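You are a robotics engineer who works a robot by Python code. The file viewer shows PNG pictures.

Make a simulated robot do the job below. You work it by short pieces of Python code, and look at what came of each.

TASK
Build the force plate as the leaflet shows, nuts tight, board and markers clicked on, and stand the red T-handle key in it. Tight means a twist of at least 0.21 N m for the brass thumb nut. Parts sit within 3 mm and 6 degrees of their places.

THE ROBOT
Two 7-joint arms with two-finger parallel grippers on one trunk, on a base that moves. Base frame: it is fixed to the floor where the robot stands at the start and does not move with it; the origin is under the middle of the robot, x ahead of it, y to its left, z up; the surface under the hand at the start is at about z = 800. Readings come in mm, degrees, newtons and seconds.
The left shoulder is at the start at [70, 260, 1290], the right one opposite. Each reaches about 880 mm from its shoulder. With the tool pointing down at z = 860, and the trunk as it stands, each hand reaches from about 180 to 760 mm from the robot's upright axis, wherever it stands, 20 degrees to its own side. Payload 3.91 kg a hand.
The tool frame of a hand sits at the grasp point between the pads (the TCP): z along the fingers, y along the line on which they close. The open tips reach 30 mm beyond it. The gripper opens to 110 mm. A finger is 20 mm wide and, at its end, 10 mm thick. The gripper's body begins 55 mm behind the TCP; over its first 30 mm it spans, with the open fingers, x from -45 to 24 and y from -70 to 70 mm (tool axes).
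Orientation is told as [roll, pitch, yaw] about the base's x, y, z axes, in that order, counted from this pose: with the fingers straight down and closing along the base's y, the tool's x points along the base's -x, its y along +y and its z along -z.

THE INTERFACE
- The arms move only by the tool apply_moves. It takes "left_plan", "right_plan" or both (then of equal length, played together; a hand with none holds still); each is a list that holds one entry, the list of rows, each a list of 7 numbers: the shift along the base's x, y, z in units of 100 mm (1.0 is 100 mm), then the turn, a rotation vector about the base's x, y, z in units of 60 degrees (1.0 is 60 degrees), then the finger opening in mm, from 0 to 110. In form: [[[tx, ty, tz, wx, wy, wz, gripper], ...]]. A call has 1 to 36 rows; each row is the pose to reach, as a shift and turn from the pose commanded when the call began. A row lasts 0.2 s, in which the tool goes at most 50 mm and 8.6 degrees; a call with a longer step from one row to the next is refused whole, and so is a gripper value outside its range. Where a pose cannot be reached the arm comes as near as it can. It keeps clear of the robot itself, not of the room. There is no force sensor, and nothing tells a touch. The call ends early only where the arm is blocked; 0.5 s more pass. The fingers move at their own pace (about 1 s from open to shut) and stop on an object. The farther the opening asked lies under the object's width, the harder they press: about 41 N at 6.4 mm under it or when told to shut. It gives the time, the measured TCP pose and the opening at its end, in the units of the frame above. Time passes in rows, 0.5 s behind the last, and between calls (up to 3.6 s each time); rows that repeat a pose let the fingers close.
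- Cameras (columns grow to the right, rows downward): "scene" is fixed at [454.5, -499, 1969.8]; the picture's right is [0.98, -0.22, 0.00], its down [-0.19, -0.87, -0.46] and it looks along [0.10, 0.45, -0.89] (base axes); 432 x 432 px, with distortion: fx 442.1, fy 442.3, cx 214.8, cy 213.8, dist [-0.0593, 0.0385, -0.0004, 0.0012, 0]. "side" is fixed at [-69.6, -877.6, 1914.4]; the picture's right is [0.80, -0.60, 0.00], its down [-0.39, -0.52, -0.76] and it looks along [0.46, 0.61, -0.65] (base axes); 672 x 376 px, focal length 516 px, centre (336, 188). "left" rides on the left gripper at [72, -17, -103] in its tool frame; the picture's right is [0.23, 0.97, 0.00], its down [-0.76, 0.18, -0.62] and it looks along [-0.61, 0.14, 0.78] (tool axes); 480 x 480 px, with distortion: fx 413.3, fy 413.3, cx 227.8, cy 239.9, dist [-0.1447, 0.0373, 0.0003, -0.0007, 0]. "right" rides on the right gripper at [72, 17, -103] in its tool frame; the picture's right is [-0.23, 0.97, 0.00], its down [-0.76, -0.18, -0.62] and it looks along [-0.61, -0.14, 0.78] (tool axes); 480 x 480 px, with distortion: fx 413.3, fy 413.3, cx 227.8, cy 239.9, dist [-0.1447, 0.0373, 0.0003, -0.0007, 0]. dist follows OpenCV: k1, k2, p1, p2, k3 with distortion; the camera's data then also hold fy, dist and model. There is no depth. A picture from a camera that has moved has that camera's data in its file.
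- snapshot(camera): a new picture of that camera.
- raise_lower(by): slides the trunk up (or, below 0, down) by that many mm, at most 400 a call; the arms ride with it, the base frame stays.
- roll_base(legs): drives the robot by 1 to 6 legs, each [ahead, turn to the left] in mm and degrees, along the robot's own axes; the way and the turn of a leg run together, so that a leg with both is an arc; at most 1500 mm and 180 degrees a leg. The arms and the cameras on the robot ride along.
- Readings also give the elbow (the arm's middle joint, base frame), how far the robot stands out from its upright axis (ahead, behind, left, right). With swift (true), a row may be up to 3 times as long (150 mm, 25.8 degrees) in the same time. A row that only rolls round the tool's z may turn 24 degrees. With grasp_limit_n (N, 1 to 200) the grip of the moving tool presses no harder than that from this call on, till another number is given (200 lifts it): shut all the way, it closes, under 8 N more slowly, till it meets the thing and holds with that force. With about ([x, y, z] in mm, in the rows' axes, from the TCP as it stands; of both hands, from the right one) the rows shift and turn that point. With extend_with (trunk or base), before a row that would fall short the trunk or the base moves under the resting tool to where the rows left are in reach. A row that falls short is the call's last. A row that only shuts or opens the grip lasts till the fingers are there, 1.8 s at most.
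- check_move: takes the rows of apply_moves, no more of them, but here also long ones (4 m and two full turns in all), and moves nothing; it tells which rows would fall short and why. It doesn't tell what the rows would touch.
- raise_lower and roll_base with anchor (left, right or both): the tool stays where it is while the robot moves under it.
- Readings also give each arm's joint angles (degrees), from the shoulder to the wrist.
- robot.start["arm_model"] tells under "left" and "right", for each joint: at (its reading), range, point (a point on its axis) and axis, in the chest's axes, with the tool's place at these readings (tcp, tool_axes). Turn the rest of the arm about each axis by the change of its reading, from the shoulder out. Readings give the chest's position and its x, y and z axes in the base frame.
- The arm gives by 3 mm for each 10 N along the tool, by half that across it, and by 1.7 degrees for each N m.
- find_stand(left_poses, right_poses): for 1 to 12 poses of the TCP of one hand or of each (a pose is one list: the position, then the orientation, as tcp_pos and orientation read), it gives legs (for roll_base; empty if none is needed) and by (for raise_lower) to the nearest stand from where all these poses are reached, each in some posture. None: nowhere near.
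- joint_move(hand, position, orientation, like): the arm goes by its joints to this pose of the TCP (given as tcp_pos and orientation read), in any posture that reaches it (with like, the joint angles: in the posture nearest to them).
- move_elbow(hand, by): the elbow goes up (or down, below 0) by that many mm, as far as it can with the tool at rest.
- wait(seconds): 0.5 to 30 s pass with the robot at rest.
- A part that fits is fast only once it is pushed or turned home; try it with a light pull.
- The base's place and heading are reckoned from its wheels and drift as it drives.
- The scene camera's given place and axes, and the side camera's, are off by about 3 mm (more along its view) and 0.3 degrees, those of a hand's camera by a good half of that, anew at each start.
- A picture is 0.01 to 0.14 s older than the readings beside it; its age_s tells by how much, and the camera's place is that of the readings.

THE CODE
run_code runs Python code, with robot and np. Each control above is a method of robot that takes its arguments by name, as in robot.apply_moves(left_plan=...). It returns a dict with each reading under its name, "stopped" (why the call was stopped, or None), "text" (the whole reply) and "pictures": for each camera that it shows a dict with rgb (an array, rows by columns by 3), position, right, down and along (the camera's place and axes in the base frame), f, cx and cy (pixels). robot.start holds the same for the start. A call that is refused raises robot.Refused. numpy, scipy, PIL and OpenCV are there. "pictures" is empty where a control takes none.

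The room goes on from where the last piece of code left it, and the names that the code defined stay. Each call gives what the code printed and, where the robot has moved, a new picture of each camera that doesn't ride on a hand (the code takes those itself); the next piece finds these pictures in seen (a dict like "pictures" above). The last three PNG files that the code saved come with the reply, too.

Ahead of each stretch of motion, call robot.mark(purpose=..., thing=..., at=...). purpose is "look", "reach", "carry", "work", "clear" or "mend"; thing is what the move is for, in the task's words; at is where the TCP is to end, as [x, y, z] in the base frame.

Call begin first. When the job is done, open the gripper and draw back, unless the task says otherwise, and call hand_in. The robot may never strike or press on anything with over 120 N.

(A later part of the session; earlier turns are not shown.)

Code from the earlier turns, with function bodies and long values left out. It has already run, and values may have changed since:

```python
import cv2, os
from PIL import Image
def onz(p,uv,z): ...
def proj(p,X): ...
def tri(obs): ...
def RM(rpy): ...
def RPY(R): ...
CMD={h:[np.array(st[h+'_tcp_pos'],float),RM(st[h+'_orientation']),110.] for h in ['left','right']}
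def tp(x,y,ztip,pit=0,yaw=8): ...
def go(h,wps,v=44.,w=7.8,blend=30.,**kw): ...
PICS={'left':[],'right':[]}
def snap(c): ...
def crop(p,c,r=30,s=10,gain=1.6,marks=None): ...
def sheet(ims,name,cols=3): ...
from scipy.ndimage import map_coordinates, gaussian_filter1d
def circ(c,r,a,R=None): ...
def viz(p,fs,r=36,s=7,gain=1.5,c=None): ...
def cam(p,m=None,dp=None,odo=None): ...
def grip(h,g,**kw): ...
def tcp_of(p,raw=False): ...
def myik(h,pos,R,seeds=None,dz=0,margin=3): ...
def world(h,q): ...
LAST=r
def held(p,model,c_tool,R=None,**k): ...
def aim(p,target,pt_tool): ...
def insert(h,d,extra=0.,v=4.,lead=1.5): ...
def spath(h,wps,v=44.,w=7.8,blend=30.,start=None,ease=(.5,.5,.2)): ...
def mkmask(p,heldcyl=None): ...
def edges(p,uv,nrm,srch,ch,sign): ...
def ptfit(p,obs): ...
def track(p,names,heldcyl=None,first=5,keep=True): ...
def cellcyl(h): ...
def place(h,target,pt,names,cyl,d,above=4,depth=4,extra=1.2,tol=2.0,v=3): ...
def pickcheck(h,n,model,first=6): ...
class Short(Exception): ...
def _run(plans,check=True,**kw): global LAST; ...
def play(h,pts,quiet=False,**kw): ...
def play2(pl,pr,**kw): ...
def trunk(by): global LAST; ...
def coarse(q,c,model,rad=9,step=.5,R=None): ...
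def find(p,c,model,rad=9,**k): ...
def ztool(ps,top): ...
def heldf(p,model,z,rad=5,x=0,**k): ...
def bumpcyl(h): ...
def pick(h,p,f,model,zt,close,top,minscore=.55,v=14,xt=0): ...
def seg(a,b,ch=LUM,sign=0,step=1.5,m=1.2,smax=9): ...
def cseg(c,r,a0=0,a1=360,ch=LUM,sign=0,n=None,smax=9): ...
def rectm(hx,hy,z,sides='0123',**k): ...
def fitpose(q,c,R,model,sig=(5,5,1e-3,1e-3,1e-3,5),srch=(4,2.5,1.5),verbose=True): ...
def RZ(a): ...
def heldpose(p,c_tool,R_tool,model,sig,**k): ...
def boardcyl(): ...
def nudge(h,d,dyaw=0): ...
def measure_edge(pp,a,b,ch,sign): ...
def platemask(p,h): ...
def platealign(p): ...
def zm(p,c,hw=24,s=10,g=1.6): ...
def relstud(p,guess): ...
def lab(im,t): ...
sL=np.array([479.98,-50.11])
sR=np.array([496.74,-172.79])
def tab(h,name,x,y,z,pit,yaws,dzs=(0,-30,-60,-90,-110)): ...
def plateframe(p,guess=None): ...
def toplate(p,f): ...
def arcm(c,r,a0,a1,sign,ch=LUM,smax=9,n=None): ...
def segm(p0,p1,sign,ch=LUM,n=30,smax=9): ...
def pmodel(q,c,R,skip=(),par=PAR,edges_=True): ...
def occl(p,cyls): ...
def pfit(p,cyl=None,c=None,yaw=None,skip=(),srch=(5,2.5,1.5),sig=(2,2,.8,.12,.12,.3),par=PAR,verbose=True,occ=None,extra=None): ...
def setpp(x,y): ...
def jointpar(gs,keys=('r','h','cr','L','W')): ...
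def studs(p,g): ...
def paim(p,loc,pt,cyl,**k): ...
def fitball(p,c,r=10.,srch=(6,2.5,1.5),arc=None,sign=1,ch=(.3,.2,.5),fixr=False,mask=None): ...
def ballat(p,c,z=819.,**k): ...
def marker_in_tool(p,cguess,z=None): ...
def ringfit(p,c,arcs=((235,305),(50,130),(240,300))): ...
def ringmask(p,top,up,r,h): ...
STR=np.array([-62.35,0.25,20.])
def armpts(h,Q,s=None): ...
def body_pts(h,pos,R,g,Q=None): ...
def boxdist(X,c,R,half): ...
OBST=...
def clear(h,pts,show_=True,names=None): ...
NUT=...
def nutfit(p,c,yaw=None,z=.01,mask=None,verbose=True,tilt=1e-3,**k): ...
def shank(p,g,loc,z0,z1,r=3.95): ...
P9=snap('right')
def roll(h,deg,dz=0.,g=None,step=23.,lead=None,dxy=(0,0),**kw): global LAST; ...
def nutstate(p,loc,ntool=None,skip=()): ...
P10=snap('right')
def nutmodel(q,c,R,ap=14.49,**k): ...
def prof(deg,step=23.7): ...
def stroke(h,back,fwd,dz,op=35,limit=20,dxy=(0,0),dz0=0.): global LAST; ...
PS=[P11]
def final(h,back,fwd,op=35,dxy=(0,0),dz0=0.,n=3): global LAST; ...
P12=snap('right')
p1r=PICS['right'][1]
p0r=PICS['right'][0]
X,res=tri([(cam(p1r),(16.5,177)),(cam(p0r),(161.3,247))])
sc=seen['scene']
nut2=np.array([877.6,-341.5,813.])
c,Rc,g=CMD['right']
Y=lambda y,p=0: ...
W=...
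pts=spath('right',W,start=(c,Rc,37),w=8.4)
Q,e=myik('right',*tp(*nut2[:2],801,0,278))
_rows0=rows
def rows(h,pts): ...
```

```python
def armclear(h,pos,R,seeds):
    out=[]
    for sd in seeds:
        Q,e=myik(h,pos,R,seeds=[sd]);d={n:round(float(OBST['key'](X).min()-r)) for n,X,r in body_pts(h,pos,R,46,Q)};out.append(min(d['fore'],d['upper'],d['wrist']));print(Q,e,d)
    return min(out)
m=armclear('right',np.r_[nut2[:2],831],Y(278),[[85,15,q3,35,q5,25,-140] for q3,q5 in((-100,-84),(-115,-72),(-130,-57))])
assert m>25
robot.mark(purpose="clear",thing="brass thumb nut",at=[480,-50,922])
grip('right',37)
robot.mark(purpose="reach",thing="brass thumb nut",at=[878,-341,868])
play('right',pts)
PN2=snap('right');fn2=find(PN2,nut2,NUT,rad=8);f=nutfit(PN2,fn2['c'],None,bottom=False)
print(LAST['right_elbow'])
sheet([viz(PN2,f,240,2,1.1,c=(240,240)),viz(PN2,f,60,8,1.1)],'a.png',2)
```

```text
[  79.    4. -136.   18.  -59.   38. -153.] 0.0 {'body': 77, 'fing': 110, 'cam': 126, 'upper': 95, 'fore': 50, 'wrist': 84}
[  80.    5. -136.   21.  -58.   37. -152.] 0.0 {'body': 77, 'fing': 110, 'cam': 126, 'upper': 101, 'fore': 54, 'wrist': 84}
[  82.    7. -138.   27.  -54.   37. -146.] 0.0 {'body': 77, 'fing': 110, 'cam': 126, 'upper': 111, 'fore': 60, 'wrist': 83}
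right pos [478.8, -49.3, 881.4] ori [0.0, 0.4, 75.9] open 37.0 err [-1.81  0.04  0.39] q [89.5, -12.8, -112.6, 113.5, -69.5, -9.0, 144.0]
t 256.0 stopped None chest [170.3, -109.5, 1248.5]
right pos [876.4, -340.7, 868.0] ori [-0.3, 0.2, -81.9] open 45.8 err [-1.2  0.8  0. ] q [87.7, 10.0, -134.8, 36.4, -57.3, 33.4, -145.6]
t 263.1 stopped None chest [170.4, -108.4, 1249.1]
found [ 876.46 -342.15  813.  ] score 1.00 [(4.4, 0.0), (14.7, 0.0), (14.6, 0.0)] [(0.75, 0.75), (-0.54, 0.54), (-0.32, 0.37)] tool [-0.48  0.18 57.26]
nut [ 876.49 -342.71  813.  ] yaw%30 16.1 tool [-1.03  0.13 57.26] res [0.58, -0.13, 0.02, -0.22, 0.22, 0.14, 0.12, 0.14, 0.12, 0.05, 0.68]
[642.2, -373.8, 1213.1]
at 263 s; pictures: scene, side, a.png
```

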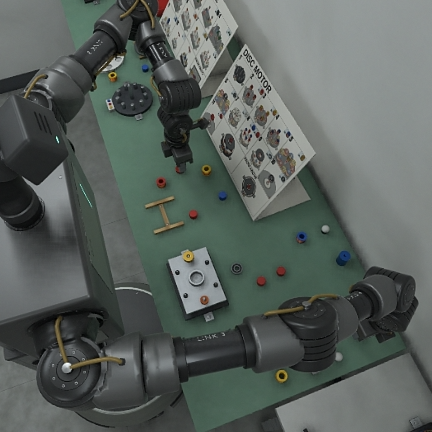

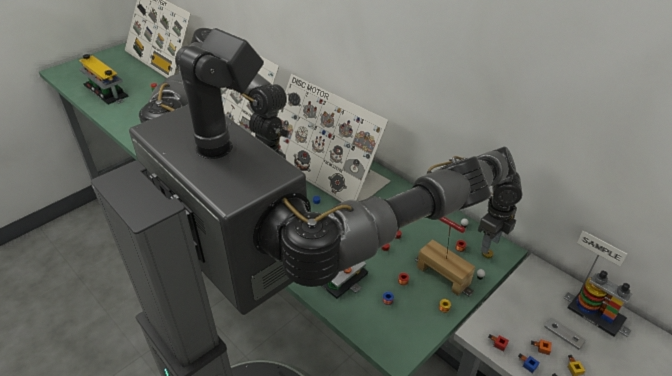

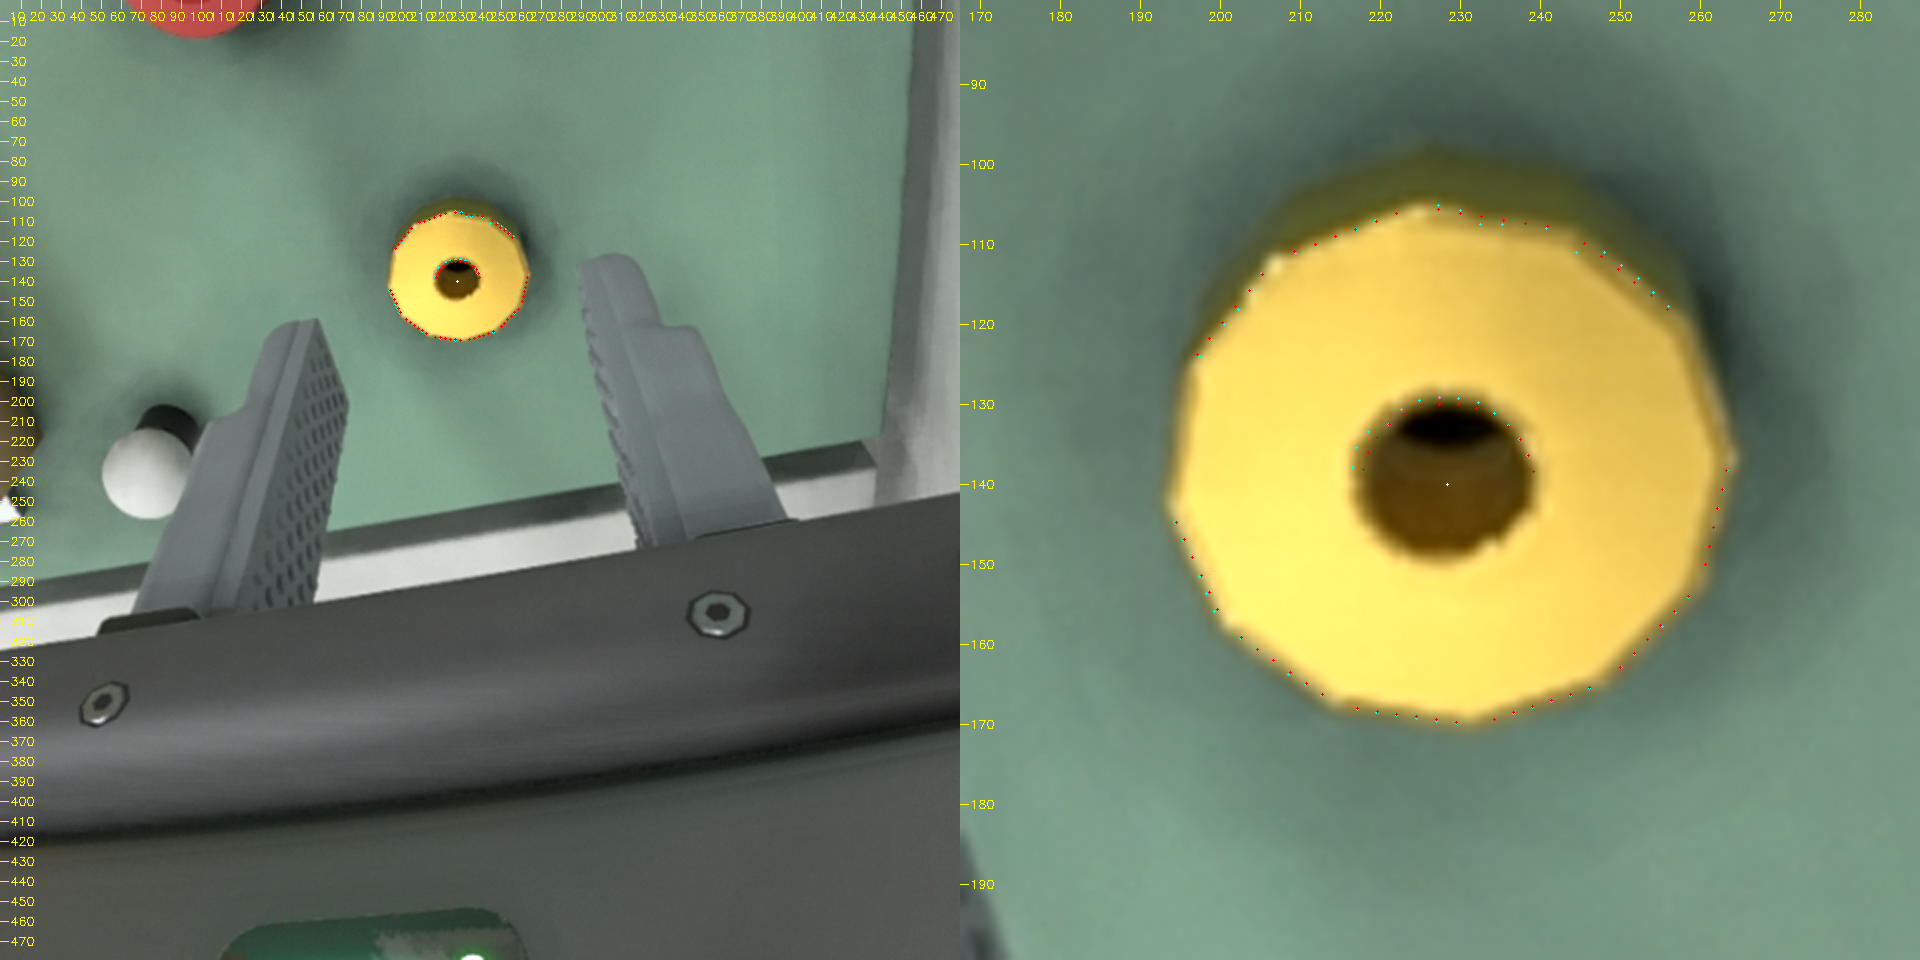

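```python
yw=270+f['yaw']%30
robot.mark(purpose="reach",thing="brass thumb nut",at=[876.5,-342.5,832])
t,Rt=tcp_of(PN2);f=nutfit(PN2,f['c'],f['yaw'],z=1,bottom=False);d=f['c']-t+[0,0,19.2];print(d)
go('right',[(CMD['right'][0]+d*[1,1,.6],RM((0,0,yw)),None,14),(CMD['right'][0]+d,None,None,12)],blend=8)
p1=snap('right');f1=nutfit(p1,f['c'],f['yaw'],z=1.5,bottom=False)
assert np.abs(f1['tool'][:2]).max()<3
grip('right',22)
p2=snap('right');f2=nutfit(p2,f1['c'],f1['yaw'],z=1.5,bottom=False);print(ztool([p1,p2],813.),LAST['right_elbow'])
sheet([viz(p1,f1,60,6,1.1),viz(p2,f2,60,6,1.1)],'a.png',2)
```

```text
nut [ 876.5  -342.53  813.37] yaw%30 15.9 tool [-0.86  0.16 56.89] res [0.49, -0.23, -0.08, -0.33, 0.15, 0.08, 0.08, 0.08, 0.07, -0.01, 0.67]
[ -0.17  -0.68 -37.69]
right pos [876.4, -343.3, 831.6] ori [-0.2, 0.1, -73.9] open 45.8 err [-1.03 -1.12  1.29] q [83.1, 7.5, -140.8, 30.8, -50.9, 37.8, -150.6]
t 264.5 stopped None chest [170.2, -108.6, 1249.1]
nut [ 878.83 -343.18  813.08] yaw%30 15.7 tool [ 1.3   0.96 18.09] res [0.18, 0.06, -0.3, -0.36, 0.02, -0.06, 0.06, 0.12, 0.01, -0.13, 0.39]
right pos [875.2, -341.9, 829.8] ori [-0.2, 0.1, -73.9] open 29.0 err [-2.23  0.28 -0.51] q [83.2, 7.6, -140.5, 31.3, -51.0, 37.3, -150.6]
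t 265.0 stopped None chest [170.3, -108.6, 1249.1]
nut [ 876.65 -342.45  813.54] yaw%30 16.2 tool [ 0.63 -0.07 17.68] res [-1.09, 0.33, -0.15, -0.36, 0.1, 0.09, 0.1, 0.06, -0.03, 0.75]
17.946356180104203 [636.7, -358.2, 1179.0]
at 265 s; pictures: scene, side, a.png
```

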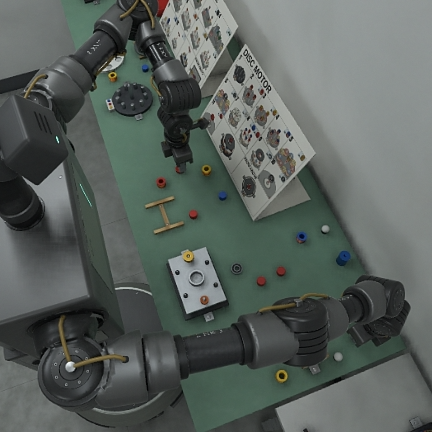

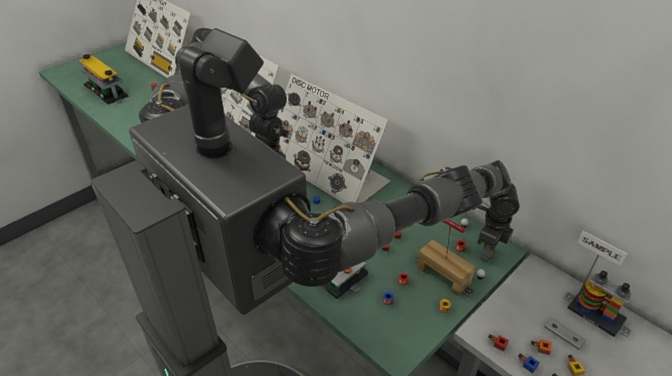

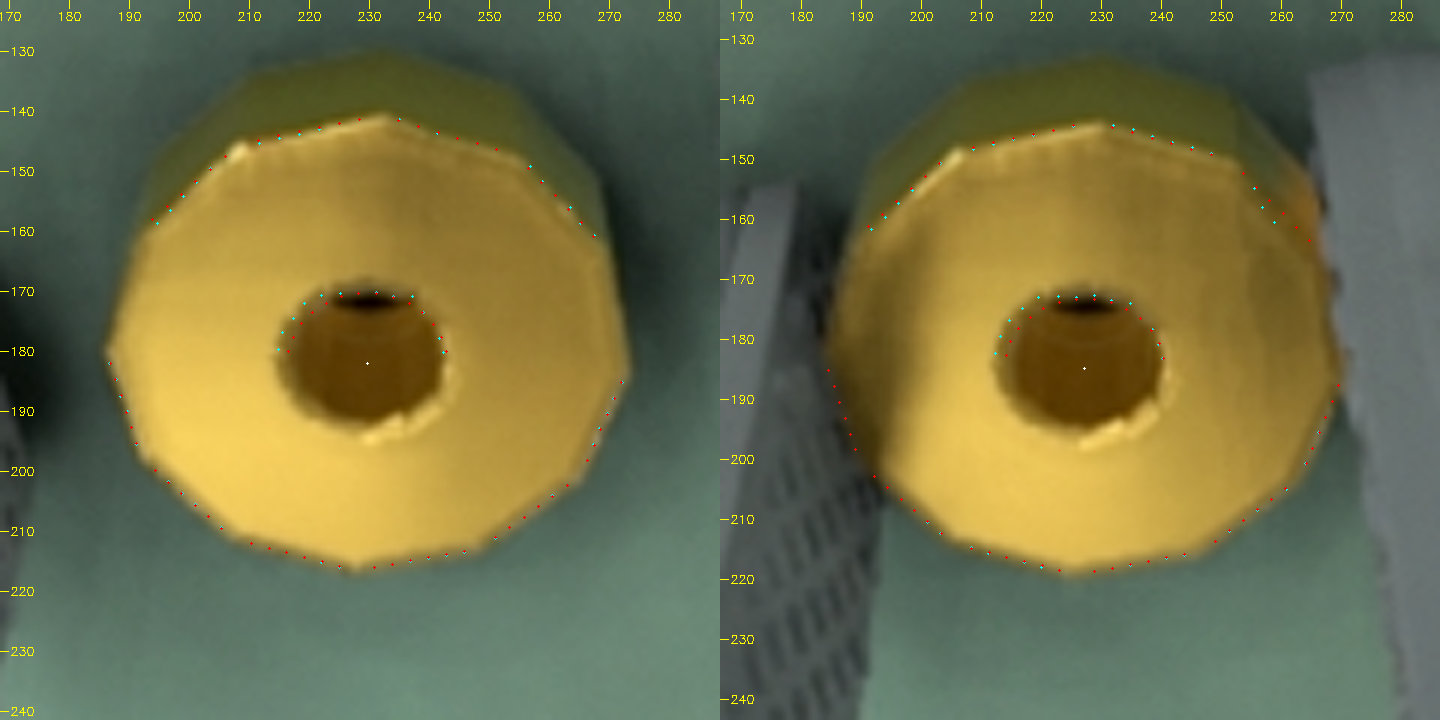

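```python
NT=np.array([0.45,-0.1,17.9]);ptn=NT+[0,0,13]
c=CMD['right'][0];Rq=Y(382);hov=np.r_[sR,865+20]-Rq@ptn
W=[(c+[-2,3,48],None,None,22),([866,-295,908],None,None),([832,-185,925],Y(288),None),([725,-118,932],Y(312),None),([570,-150,938],Y(360),None),(hov+[2,0,18],Rq,None),(hov,None,None,16)]
pts=spath('right',W,w=8.3);b=clear('right',pts);assert b['key'][0]>35 and b['wall'][0]>15
robot.mark(purpose="carry",thing="brass thumb nut",at=[497,-173,890])
play('right',pts)
OCC=[(*sL,15.3,853,866.5),(*sR,4.5,850,865),(*sL,11.3,845,853),(*sR,11.3,845,853)]
NC=[((NT[0],NT[1]),15.5,17,31.5)]
P13=snap('right');t,Rt=tcp_of(P13);f=nutfit(P13,t+Rt@NT,None,z=1.5,bottom=False)
d,g=paim(P13,STR,ptn,NC);off=shank(P13,g,STR,8.5,11.5);print(off)
Image.fromarray(viz(P13,g,240,2,1.1,c=(240,240))).save('a.png')
```

```text
21 rows {'key': (47, 'body', 7), 'holder': (47, 'body', 0), 'wall': (22, 'body', 0), 'tent': (78, 'cam', 8)} end q [ 101.    2. -122.  134.  -59.  -13. -162.]
right pos [495.9, -173.8, 916.5] ori [-0.3, 0.1, 22.0] open 28.6 err [-1.22 -1.27  0.6 ] q [100.9, 2.0, -121.5, 134.2, -59.7, -12.5, -161.1]
t 269.7 stopped None chest [169.6, -109.7, 1247.8]
nut [ 497.61 -172.8   898.51] yaw%30 21.8 tool [ 0.21 -0.06 18.2 ] res [0.07, -0.05, -0.1, -0.09, -0.21, -0.14, -0.08, 0.18, 0.09, -0.02]
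pose [ 490.43 -110.75  845.79] yaw 97.85 x [ 0.47 -1.66  0.79  0.27  0.6  -0.05] res [0.04, -0.5, -0.22, -0.12, -0.15, -0.3, -0.18, -0.09, -0.03, 0.36, 0.19]
to go [  1.34   0.71 -19.37] tilt [-0.51  0.11]
shank off [-0.59  0.8 ] along [1.   0.01 0.01]
[0.1 0.  0. ]
at 270 s; pictures: scene, side, a.png
```

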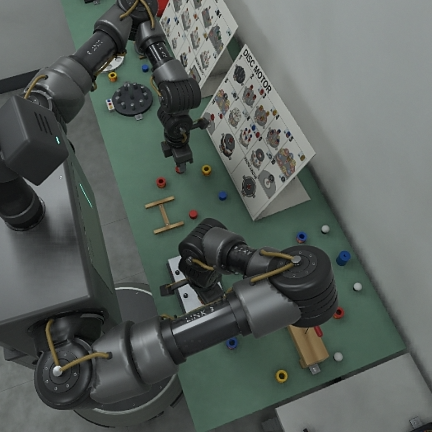

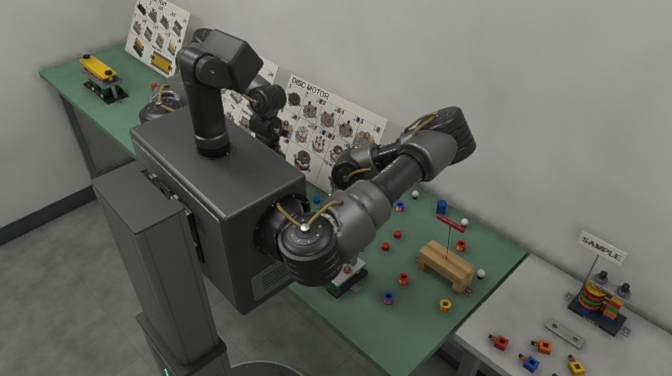

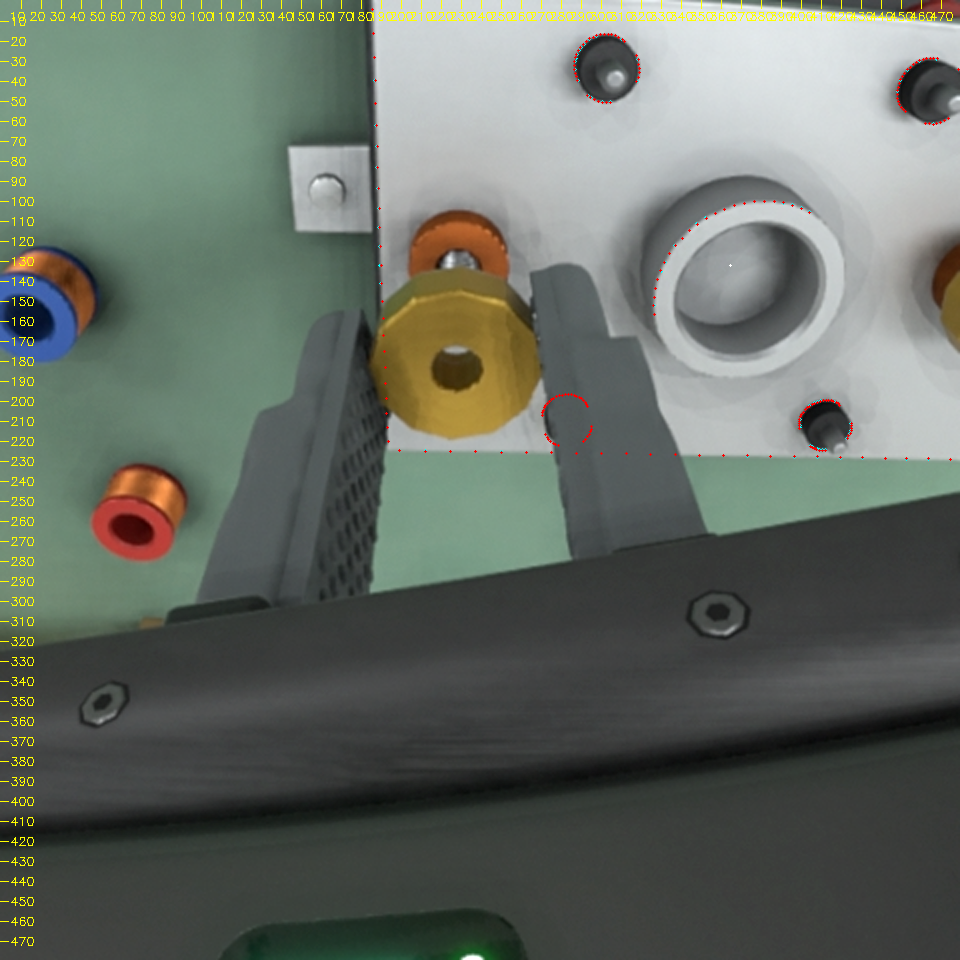

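```python
SG=(2,2,1.2,.6,.6,.3)
g=pfit(P13,NC,sig=SG);print('right stud place z',(g['c']+g['R']@np.array([-62,0,0]))[2]-(g['c']+g['R']@np.array([52,0,0]))[2])
NT=np.array([0.3,-0.08,18.05]);ptn=NT+[0,0,13]
STR2=np.array([-62.15,0.35,19.0])
d,g=paim(P13,STR2+[0,0,2.5],ptn,NC,sig=SG)
go('right',[(CMD['right'][0]+d,None,None,12)])
P14=snap('right');d,g=paim(P14,STR2,ptn,NC,sig=SG)
ims=[viz(P14,g,240,2,1.1,c=(240,240))]
if np.linalg.norm(d[:2])<2.0 and d[2]<-0.5:
    insert('right',d+[0,0,-6.2],0,v=3,lead=1.0)
    P15=snap('right');d,g=paim(P15,STR2,ptn,NC,sig=SG);s15=nutstate(P15,STR2);ims.append(viz(P15,list(s15[:2]),120,4,1.1,c=(228,170)))
sheet(ims,'a.png',2)
```

```text
pose [ 490.42 -110.76  845.8 ] yaw 97.86 x [ 0.47 -1.65  0.8   0.29  0.6  -0.05] res [0.03, -0.49, -0.22, -0.11, -0.17, -0.31, -0.19, -0.09, -0.02, 0.34, 0.21]
right stud place z 1.200677065335526
pose [ 490.42 -110.76  845.8 ] yaw 97.86 x [ 0.47 -1.65  0.8   0.29  0.6  -0.05] res [0.03, -0.49, -0.22, -0.11, -0.17, -0.31, -0.19, -0.09, -0.02, 0.34, 0.21]
to go [  1.09   0.83 -17.7 ] tilt [-0.51  0.11]
right pos [497.0, -173.3, 899.4] ori [-0.4, 0.1, 21.9] open 28.6 err [-1.21 -1.6   1.2 ] q [98.4, 1.7, -122.8, 132.4, -59.7, -14.4, -162.5]
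t 270.8 stopped None chest [169.9, -109.8, 1247.8]
pose [ 490.3  -110.29  845.67] yaw 97.83 x [ 0.95 -1.59  0.67  0.38  0.67 -0.07] res [-0.09, -0.35, -0.19, 0.01, -0.27, -0.35, -0.07, -0.15, 0.32, 0.08]
to go [ 0.51  0.41 -3.44] tilt [-0.49  0.13]
right pos [498.0, -171.7, 890.0] ori [-0.4, 0.2, 21.9] open 28.6 err [-0.72 -0.42  1.44] q [96.9, 1.7, -123.5, 131.1, -59.6, -15.3, -163.7]
t 271.9 stopped None chest [169.9, -110.0, 1247.8]
pose [ 488.88 -110.96  845.72] yaw 97.84 x [ 0.49 -0.1   0.72  0.26  0.62 -0.07] res [-0.04, -0.15, -0.26, -0.28, -0.12, 0.02, 0.21, -0.28]
to go [-0.26  0.29  6.46] tilt [-0.45  0.2 ]
nut top over plate: on axis 25.50 (miss 1.0 px), by size [-62.48   0.19  25.25] | tool [ 0.39 -0.03 18.35] yaw-plate 14.0 rel hand 29.8 | TCP in plate [-62.44  -0.2   43.6 ] plate yaw 97.83 res 0.22
at 272 s; pictures: scene, side, a.png
```

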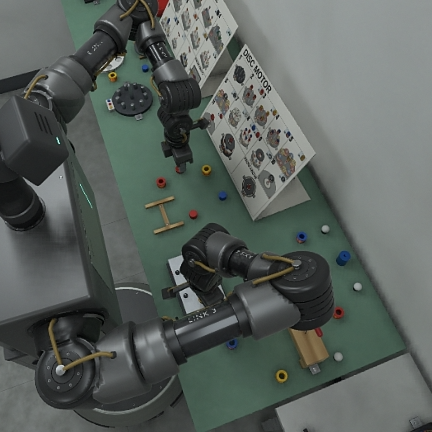

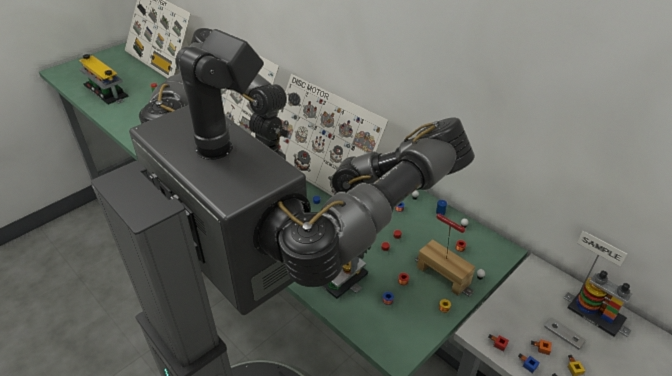

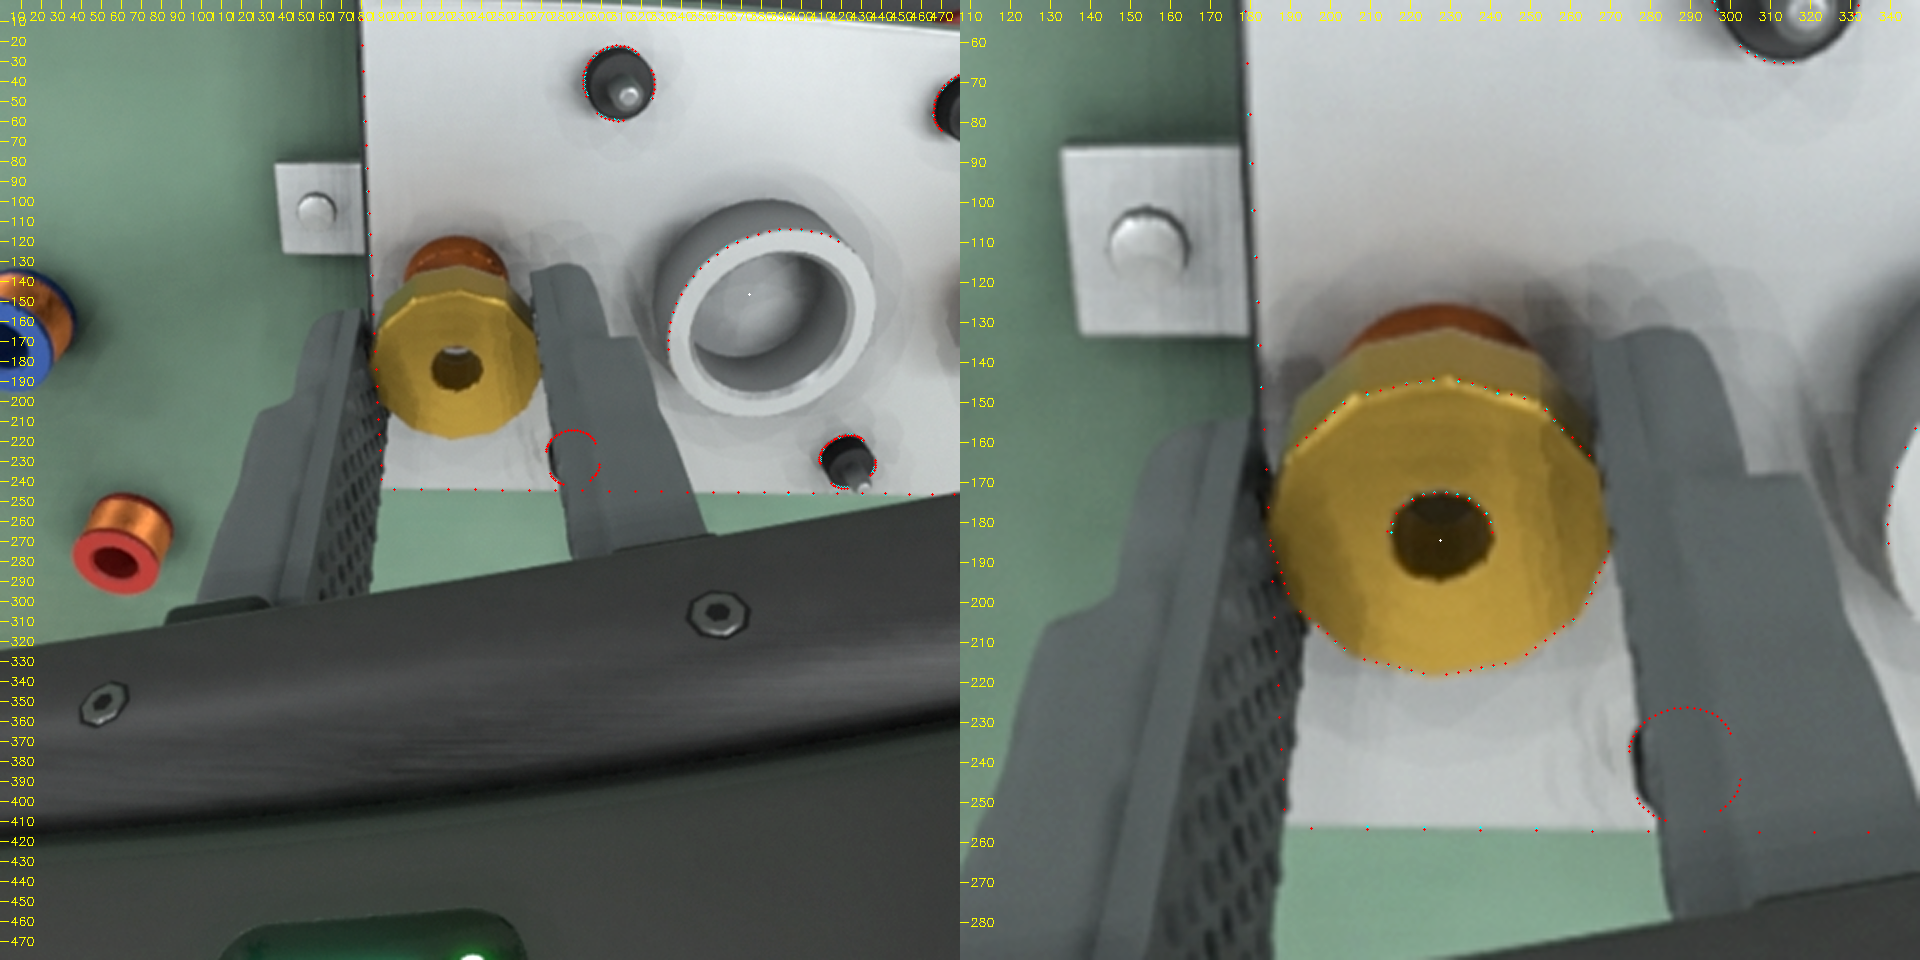

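```python
robot.mark(purpose="work",thing="brass thumb nut",at=[497,-173,884])
print(robot.check_move(right_plan=[[[0,0,-2.5*k/1400,0,0,-328*k/14/60,0] for k in range(1,15)]])['text'])
r=roll('right',-328,-2.5,g=0,grasp_limit_n=20)
P16=snap('right');s16=nutstate(P16,STR2)
Image.fromarray(np.hstack([crop(p,(228,178),60,6,1.3) for p in (P15,P16)])).save('b.png')
```

```text
every row is in reach
right pos [497.5, -171.3, 888.1] ori [-0.1, 0.5, 54.2] open 28.8 err [-1.22 -0.02  2.04] q [94.8, 2.5, -121.8, 130.6, -62.4, -15.6, 163.6]
t 275.6 stopped None chest [169.5, -110.3, 1249.9]
yaw lag 0.20000000000001705
nut top over plate: on axis 25.25 (miss 0.2 px), by size [-62.18   0.28  25.17] | tool [ 0.22 -0.1  18.24] yaw-plate 16.8 rel hand 0.2 | TCP in plate [-61.73   0.17  43.41] plate yaw 97.78 res 0.27
at 276 s; pictures: scene, side, b.png
```

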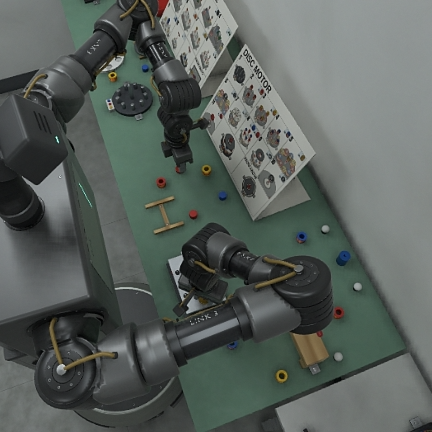

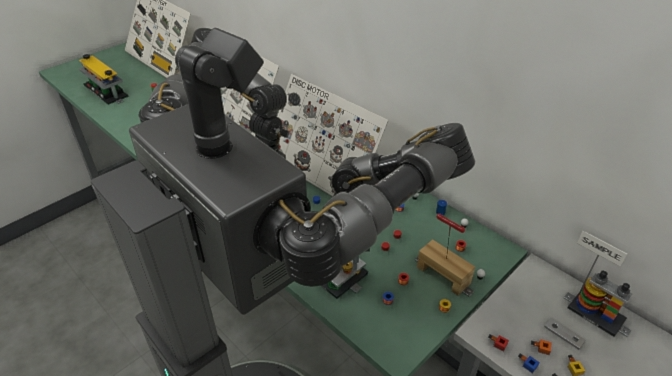

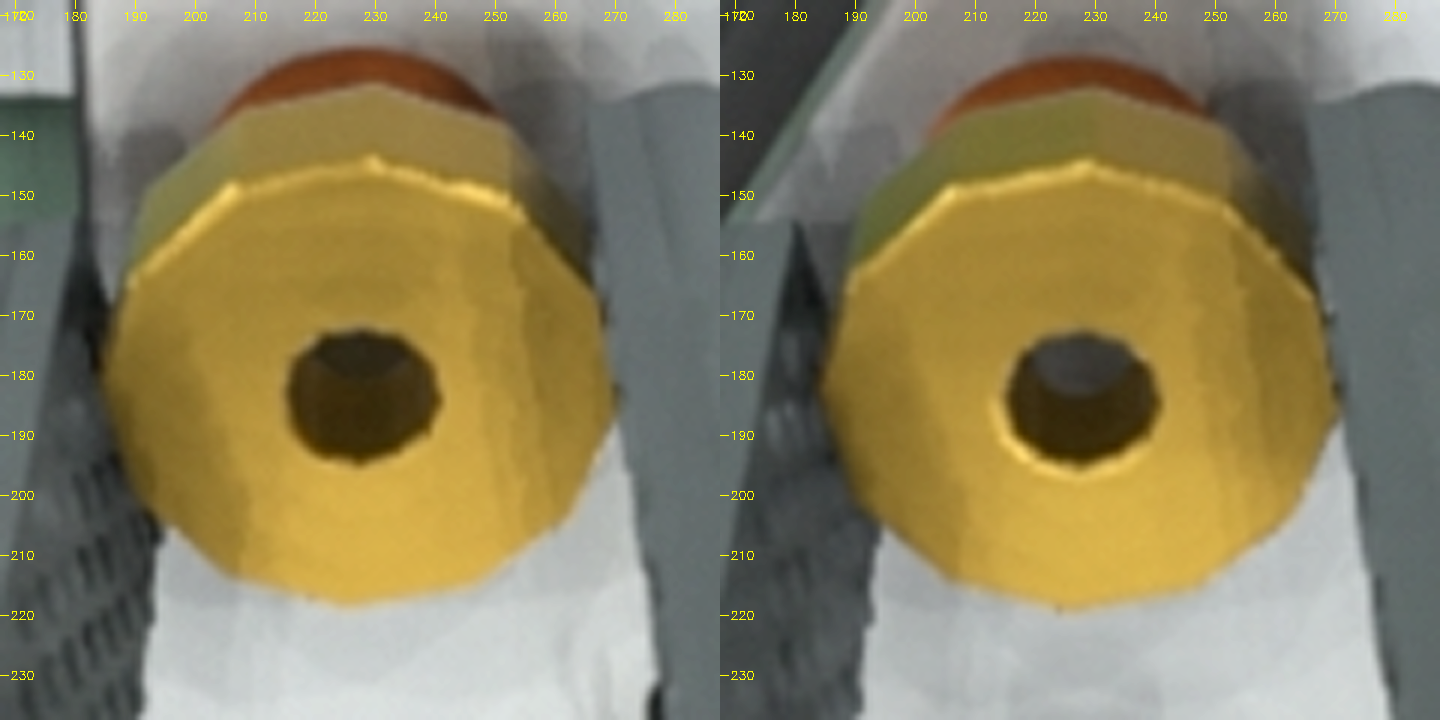

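```python
def tipdepth(p,f):
    q=cam(p);best=None
    im=cv2.GaussianBlur(q['rgb'][:,:,2].astype(np.float32),(0,0),.6);v=f['c']-q['position'];az=np.arctan2(v[1],v[0]);a=az+np.radians(np.linspace(-45,45,13));hs=np.arange(0,8.5,.05);sc=[]
    for h in hs:
        U=proj(q,circ(f['c']-[0,0,h],2.9,a));cu=proj(q,f['c']-[0,0,h]);n=(U-cu)/np.linalg.norm(U-cu,axis=1)[:,None]
        s=lambda V:map_coordinates(im,[V[:,1],V[:,0]],order=1);sc.append(np.mean(s(U-n*.7)-s(U+n*.7)))
    return round(float(hs[int(np.argmax(sc))]),2)
def tipof(p,z=16.5):
    t,Rt=tcp_of(p);return tipdepth(p,nutfit(p,t+Rt@np.array([0,0,z]),None,z=2,bottom=False,verbose=False))
print('nut 1',[tipof(p) for p in [P9,P10]+PS+[P12]],'nut 2',[tipof(p,18) for p in (P15,P16)])
PS2=[P16]
for i in range(3):
    r=stroke('right',332,332,-1.15,dz0=0.6 if i==0 else 0)
    p=snap('right');s=nutstate(p,STR2,[0,-0.1,17]);PS2.append(p);td=tipof(p,17);print('tip depth',td)
    lag=(r['right_orientation'][2]-RPY(CMD['right'][1])[2]+180)%360-180
    if td<2.6 or lag>0.5: break
Image.fromarray(np.hstack([crop(p,(228,178),60,4,1.3) for p in PS2[-4:]])).save('b.png')
```

```text
nut 1 [0.05, 6.35, 5.35, 4.2, 2.95, 2.3, 2.25, 2.3] nut 2 [0.1, 6.15]
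right pos [497.0, -172.3, 886.3] ori [-0.2, 0.0, 53.9] open 27.2 err [-1.72 -1.02  0.79] q [95.2, 2.6, -121.9, 131.2, -62.0, -16.1, 164.3]
t 283.9 stopped None chest [170.9, -109.5, 1246.4]
yaw lag -0.1
nut top over plate: on axis 23.90 (miss 0.2 px), by size [-62.3    0.44  24.17] | tool [ 0.47  0.02 17.46] yaw-plate 10.2 rel hand 23.9 | TCP in plate [-61.91   0.17  41.63] plate yaw 97.74 res 0.22
tip depth 4.9
right pos [495.4, -173.6, 886.0] ori [-0.1, 0.6, 53.9] open 27.3 err [-3.32 -2.32  1.64] q [94.8, 2.8, -121.6, 131.0, -62.6, -15.7, 164.3]
t 292.2 stopped None chest [170.8, -109.6, 1247.5]
yaw lag -0.1
nut top over plate: on axis 22.90 (miss 0.3 px), by size [-62.26   0.3   22.92] | tool [-2.3  -0.05 18.14] yaw-plate 25.1 rel hand 8.9 | TCP in plate [-63.71   1.89  41.07] plate yaw 97.77 res 0.24
tip depth 3.8
right pos [495.8, -174.2, 883.9] ori [-0.2, 0.4, 54.1] open 27.4 err [-2.92 -2.92  0.69] q [94.1, 2.8, -121.7, 130.6, -62.9, -16.2, 163.7]
t 300.1 stopped None chest [169.7, -110.0, 1248.5]
yaw lag 0.1
nut top over plate: on axis 21.90 (miss 0.3 px), by size [-62.32   0.43  22.17] | tool [-2.16 -0.04 16.9 ] yaw-plate 10.1 rel hand 23.6 | TCP in plate [-63.69   1.92  39.08] plate yaw 97.74 res 0.23
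tip depth 2.7
at 300 s; pictures: scene, side, b.png
```

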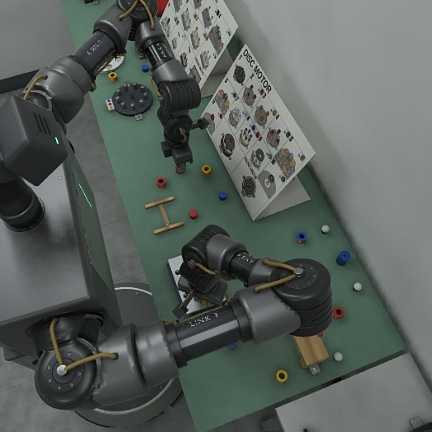

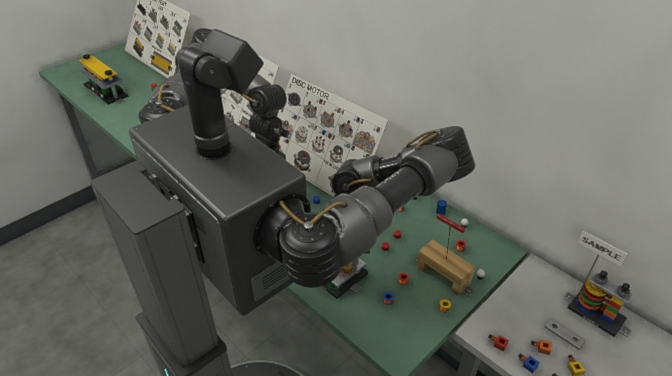

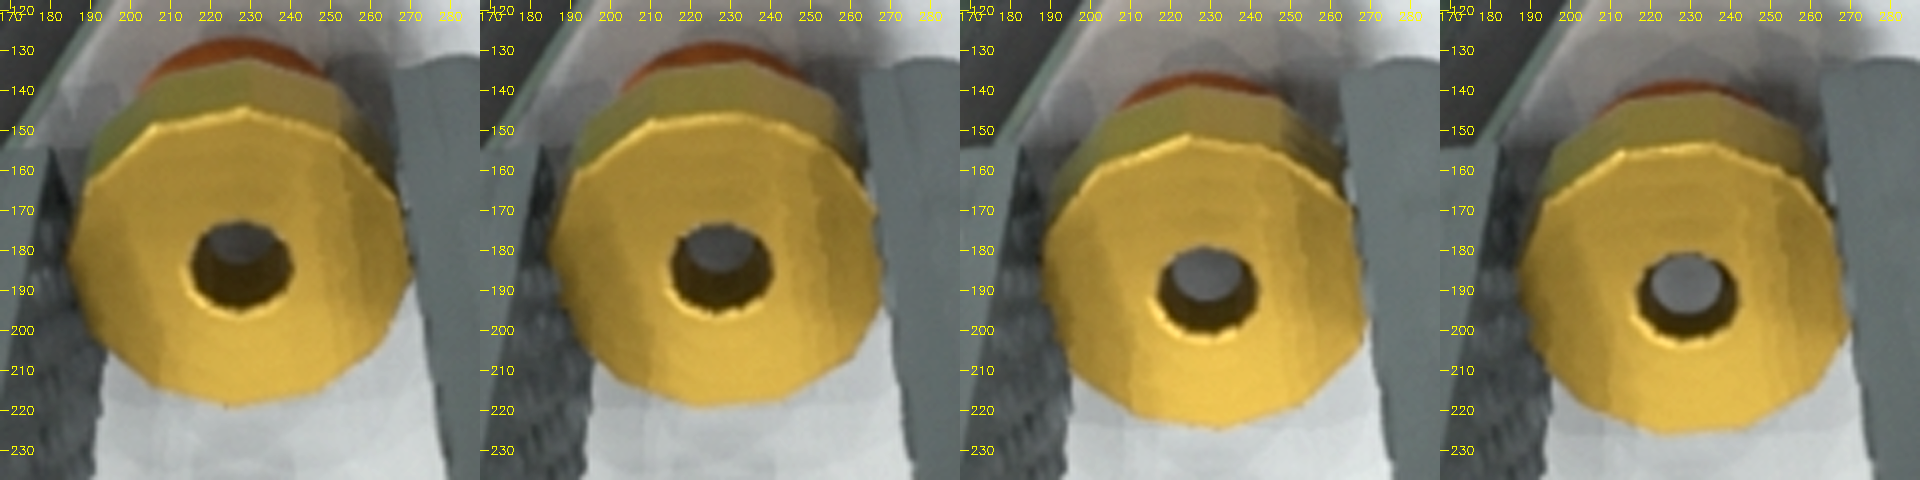

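```python
y0=RPY(CMD['right'][1])[2];back=257.84-y0;print(y0,back)
def lagof(h='right'): return (LAST[h+'_orientation'][2]-RPY(CMD[h][1])[2]+180)%360-180
r=final('right',back,88,dz0=-0.2,n=5)
for i in range(8):
    p=snap('right');s=nutstate(p,STR2,[0,-0.1,17]);print('tip',tipof(p,17),'lag %.1f'%lagof())
    if lagof()>0.7: break
    r=roll('right',-15,0,step=16)
P17=p
Image.fromarray(np.hstack([crop(p,(228,178),60,6,1.3) for p in (P12,P17)])).save('b.png')
```

```text
53.999999999999986 203.83999999999997
right pos [499.2, -173.0, 883.2] ori [-0.1, 0.1, 169.8] open 28.5 err [ 0.48 -1.72  0.19] q [95.1, 2.5, -122.8, 130.7, -61.1, -16.6, 47.7]
t 305.2 stopped None chest [172.1, -109.8, 1247.5]
yaw lag -0.0
nut top over plate: on axis 22.25 (miss 0.4 px), by size [-62.27   0.41  22.25] | tool [-1.07  0.01 15.85] yaw-plate 10.9 rel hand 28.6 | TCP in plate [-62.65  -0.55  38.11] plate yaw 97.74 res 0.19
tip 2.1 lag -0.0
right pos [499.1, -173.3, 883.1] ori [-0.1, 0.1, 154.8] open 28.5 err [ 0.38 -2.02  0.09] q [94.8, 2.7, -122.5, 130.8, -61.6, -16.7, 62.8]
t 305.9 stopped None chest [171.6, -109.7, 1247.5]
yaw lag -0.03999999999996362
nut top over plate: on axis 22.20 (miss 0.3 px), by size [-62.15   0.47  22.07] | tool [-1.13 -0.1  15.93] yaw-plate 26.2 rel hand 28.7 | TCP in plate [-62.92  -0.33  38.  ] plate yaw 97.62 res 0.27
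tip 2.1 lag -0.0
right pos [498.8, -173.5, 883.1] ori [-0.1, 0.2, 140.1] open 28.5 err [ 0.08 -2.22  0.09] q [94.5, 2.6, -122.1, 130.7, -62.3, -16.6, 77.8]
t 306.7 stopped None chest [171.6, -110.0, 1247.5]
yaw lag 0.2600000000000193
nut top over plate: on axis 22.10 (miss 0.6 px), by size [-62.07   0.63  21.75] | tool [-1.19 -0.07 15.93] yaw-plate 12.2 rel hand 29.6 | TCP in plate [-63.07  -0.01  37.67] plate yaw 97.76 res 0.27
tip 2.2 lag 0.3
right pos [498.1, -172.8, 883.3] ori [-0.1, 0.3, 125.3] open 28.5 err [-0.62 -1.52  0.29] q [95.0, 2.3, -122.6, 131.0, -61.7, -16.5, 92.9]
t 307.5 stopped None chest [171.8, -109.8, 1246.3]
yaw lag 0.4600000000000364
nut top over plate: on axis 21.95 (miss 0.7 px), by size [-62.6    0.48  22.62] | tool [-0.72  0.13 15.16] yaw-plate 27.3 rel hand 29.4 | TCP in plate [-63.11   0.15  37.79] plate yaw 97.58 res 0.25
tip 2.15 lag 0.5
right pos [497.1, -172.0, 882.4] ori [0.0, 0.2, 110.1] open 28.4 err [-1.62 -0.72 -0.61] q [94.7, 2.6, -122.1, 130.8, -62.1, -16.4, 107.9]
t 308.3 stopped None chest [170.9, -108.7, 1245.6]
yaw lag 0.26000000000004775
nut top over plate: on axis 21.55 (miss 0.7 px), by size [-61.88   0.59  21.13] | tool [-0.27 -0.09 16.56] yaw-plate 17.5 rel hand 5.1 | TCP in plate [-62.12   0.7   37.69] plate yaw 97.77 res 0.34
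tip 2.1 lag 0.3
right pos [495.8, -170.7, 883.2] ori [-0.1, 0.4, 94.5] open 27.2 err [-2.92  0.58  0.19] q [94.4, 2.4, -121.6, 130.6, -62.8, -16.0, 123.6]
t 309.2 stopped None chest [170.8, -108.9, 1245.6]
yaw lag -0.339999999999975
nut top over plate: on axis 21.75 (miss 1.1 px), by size [-61.54   0.54  20.88] | tool [ 0.61 -0.02 17.05] yaw-plate 17.3 rel hand 20.5 | TCP in plate [-60.76   0.63  37.92] plate yaw 97.88 res 0.22
tip 2.2 lag -0.3
right pos [496.2, -170.4, 883.3] ori [0.1, 0.2, 80.2] open 27.1 err [-2.52  0.88  0.29] q [94.1, 2.5, -122.3, 130.1, -62.0, -16.5, 137.2]
t 310.4 stopped None chest [170.6, -109.8, 1250.8]
yaw lag 0.36000000000001364
nut top over plate: on axis 21.55 (miss 0.6 px), by size [-62.04   0.52  21.55] | tool [ 1.39  0.1  16.45] yaw-plate 4.8 rel hand 22.3 | TCP in plate [-60.67   0.    37.99] plate yaw 97.88 res 0.27
tip 2.15 lag 0.4
right pos [498.2, -170.6, 883.6] ori [-0.1, 0.3, 65.6] open 27.1 err [-0.52  0.68  0.59] q [93.8, 2.7, -121.9, 130.2, -62.6, -16.5, 151.9]
t 311.5 stopped None chest [170.6, -109.8, 1250.8]
yaw lag 0.7599999999999909
nut top over plate: on axis 21.75 (miss 0.3 px), by size [-61.91   0.26  21.37] | tool [ 0.84 -0.03 17.23] yaw-plate 22.1 rel hand 24.0 | TCP in plate [-61.07  -0.14  38.6 ] plate yaw 97.62 res 0.22
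tip 2.25 lag 0.8
at 312 s; pictures: scene, side, b.png
```

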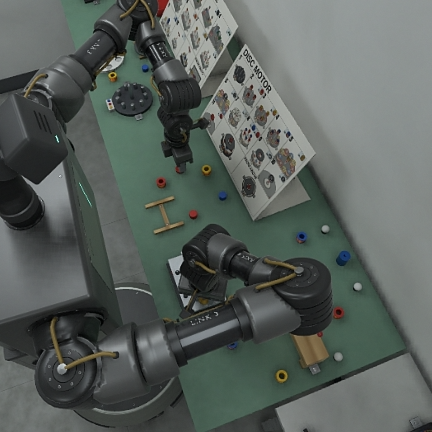

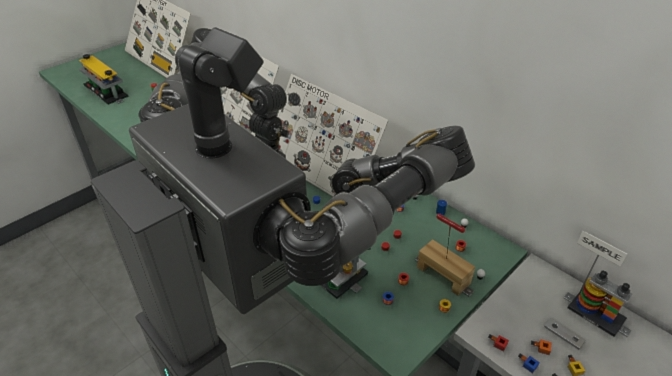

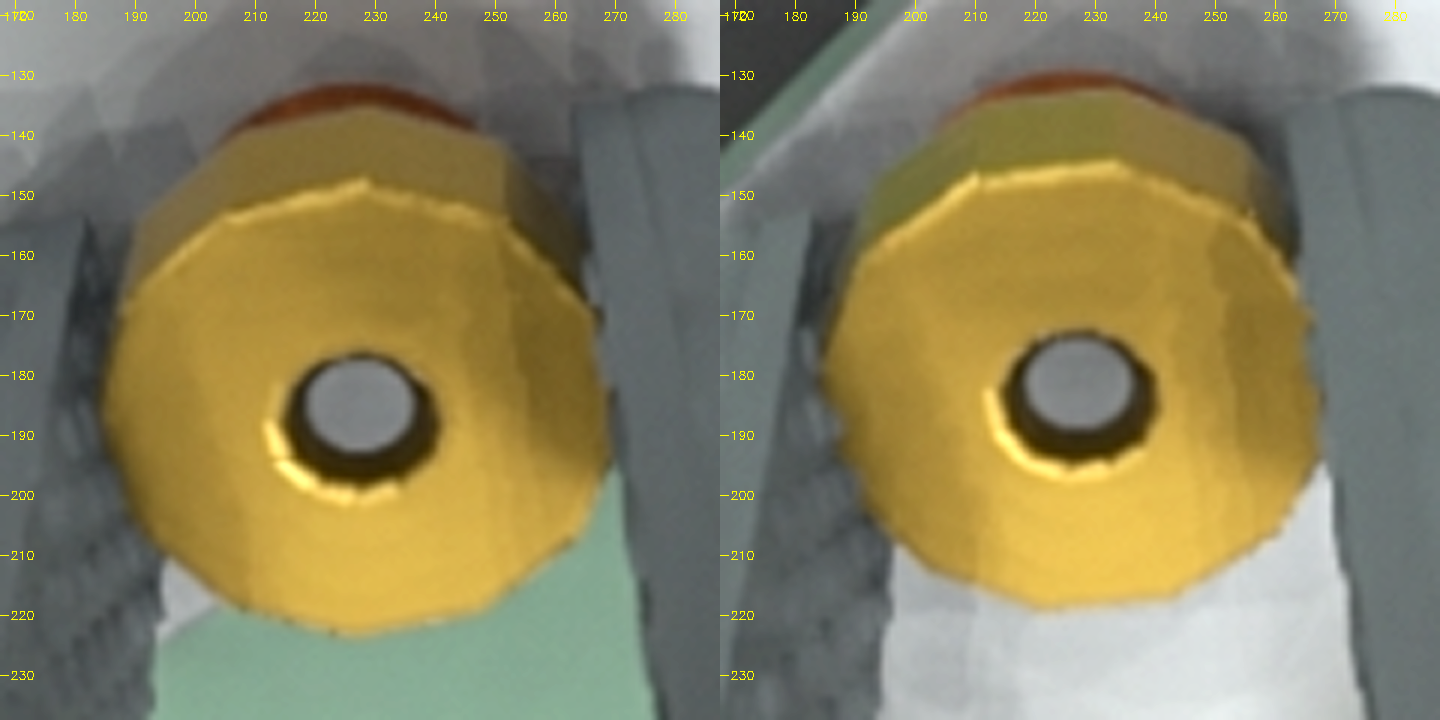

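```python
r=roll('right',-10,0,step=11)
P18=snap('right');s=nutstate(P18,STR2,[0.5,-0.1,17]);print('tip',tipof(P18,17),'lag %.1f'%lagof())
```

```text
right pos [498.4, -170.7, 883.6] ori [-0.1, 0.3, 55.9] open 27.1 err [-0.32  0.58  0.59] q [93.6, 3.0, -121.5, 130.0, -62.9, -16.4, 161.3]
t 312.3 stopped None chest [170.6, -109.9, 1250.9]
yaw lag 1.0600000000000023
nut top over plate: on axis 21.45 (miss 0.4 px), by size [-62.02   0.38  21.37] | tool [ 0.83 -0.02 17.3 ] yaw-plate 12.6 rel hand 24.4 | TCP in plate [-61.31  -0.09  38.66] plate yaw 97.83 res 0.23
tip 2.2 lag 1.1
at 312 s; pictures: scene, side
```

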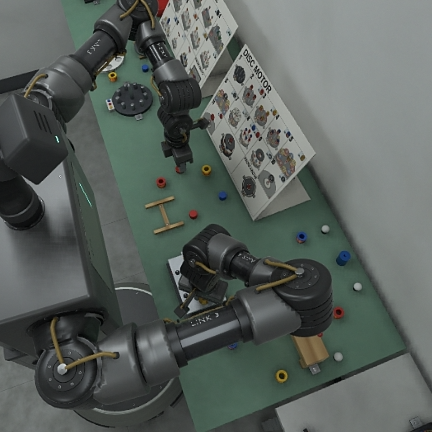

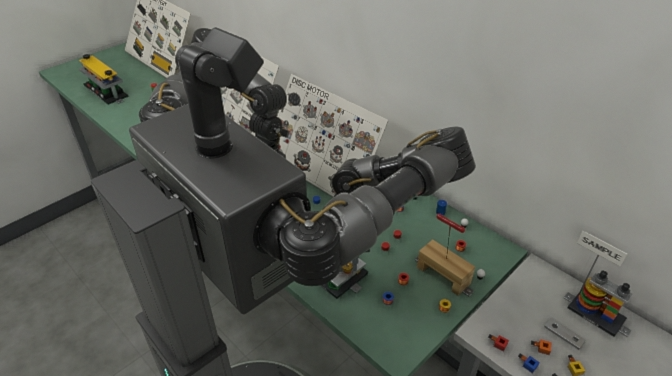

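```python
robot.mark(purpose="clear",thing="brass thumb nut",at=[497,-172,925])
grip('right',37)
P19=snap('right');s19=nutstate(P19,STR2,[0.5,-0.1,17]);print('tip',tipof(P19,17),'lag %.1f'%lagof())
Image.fromarray(np.hstack([crop(p,(228,178),60,6,1.3) for p in (P18,P19)])).save('b.png')
Image.fromarray(viz(P19,list(s19[:2]),240,2,1.1,c=(240,240))).save('a.png')
```

```text
right pos [495.9, -171.4, 884.5] ori [0.0, 0.3, 54.8] open 37.0 err [-2.82 -0.12  1.49] q [93.6, 2.9, -121.4, 130.1, -63.0, -16.3, 162.6]
t 313.7 stopped None chest [170.4, -109.8, 1250.8]
nut top over plate: on axis 21.80 (miss 0.2 px), by size [-62.06   0.11  21.37] | tool [ 0.79 -1.   18.09] yaw-plate 12.4 rel hand 25.2 | TCP in plate [-60.7    0.29  39.46] plate yaw 97.78 res 0.19
tip 2.2 lag -0.0
at 314 s; pictures: scene, side, b.png, a.png
```

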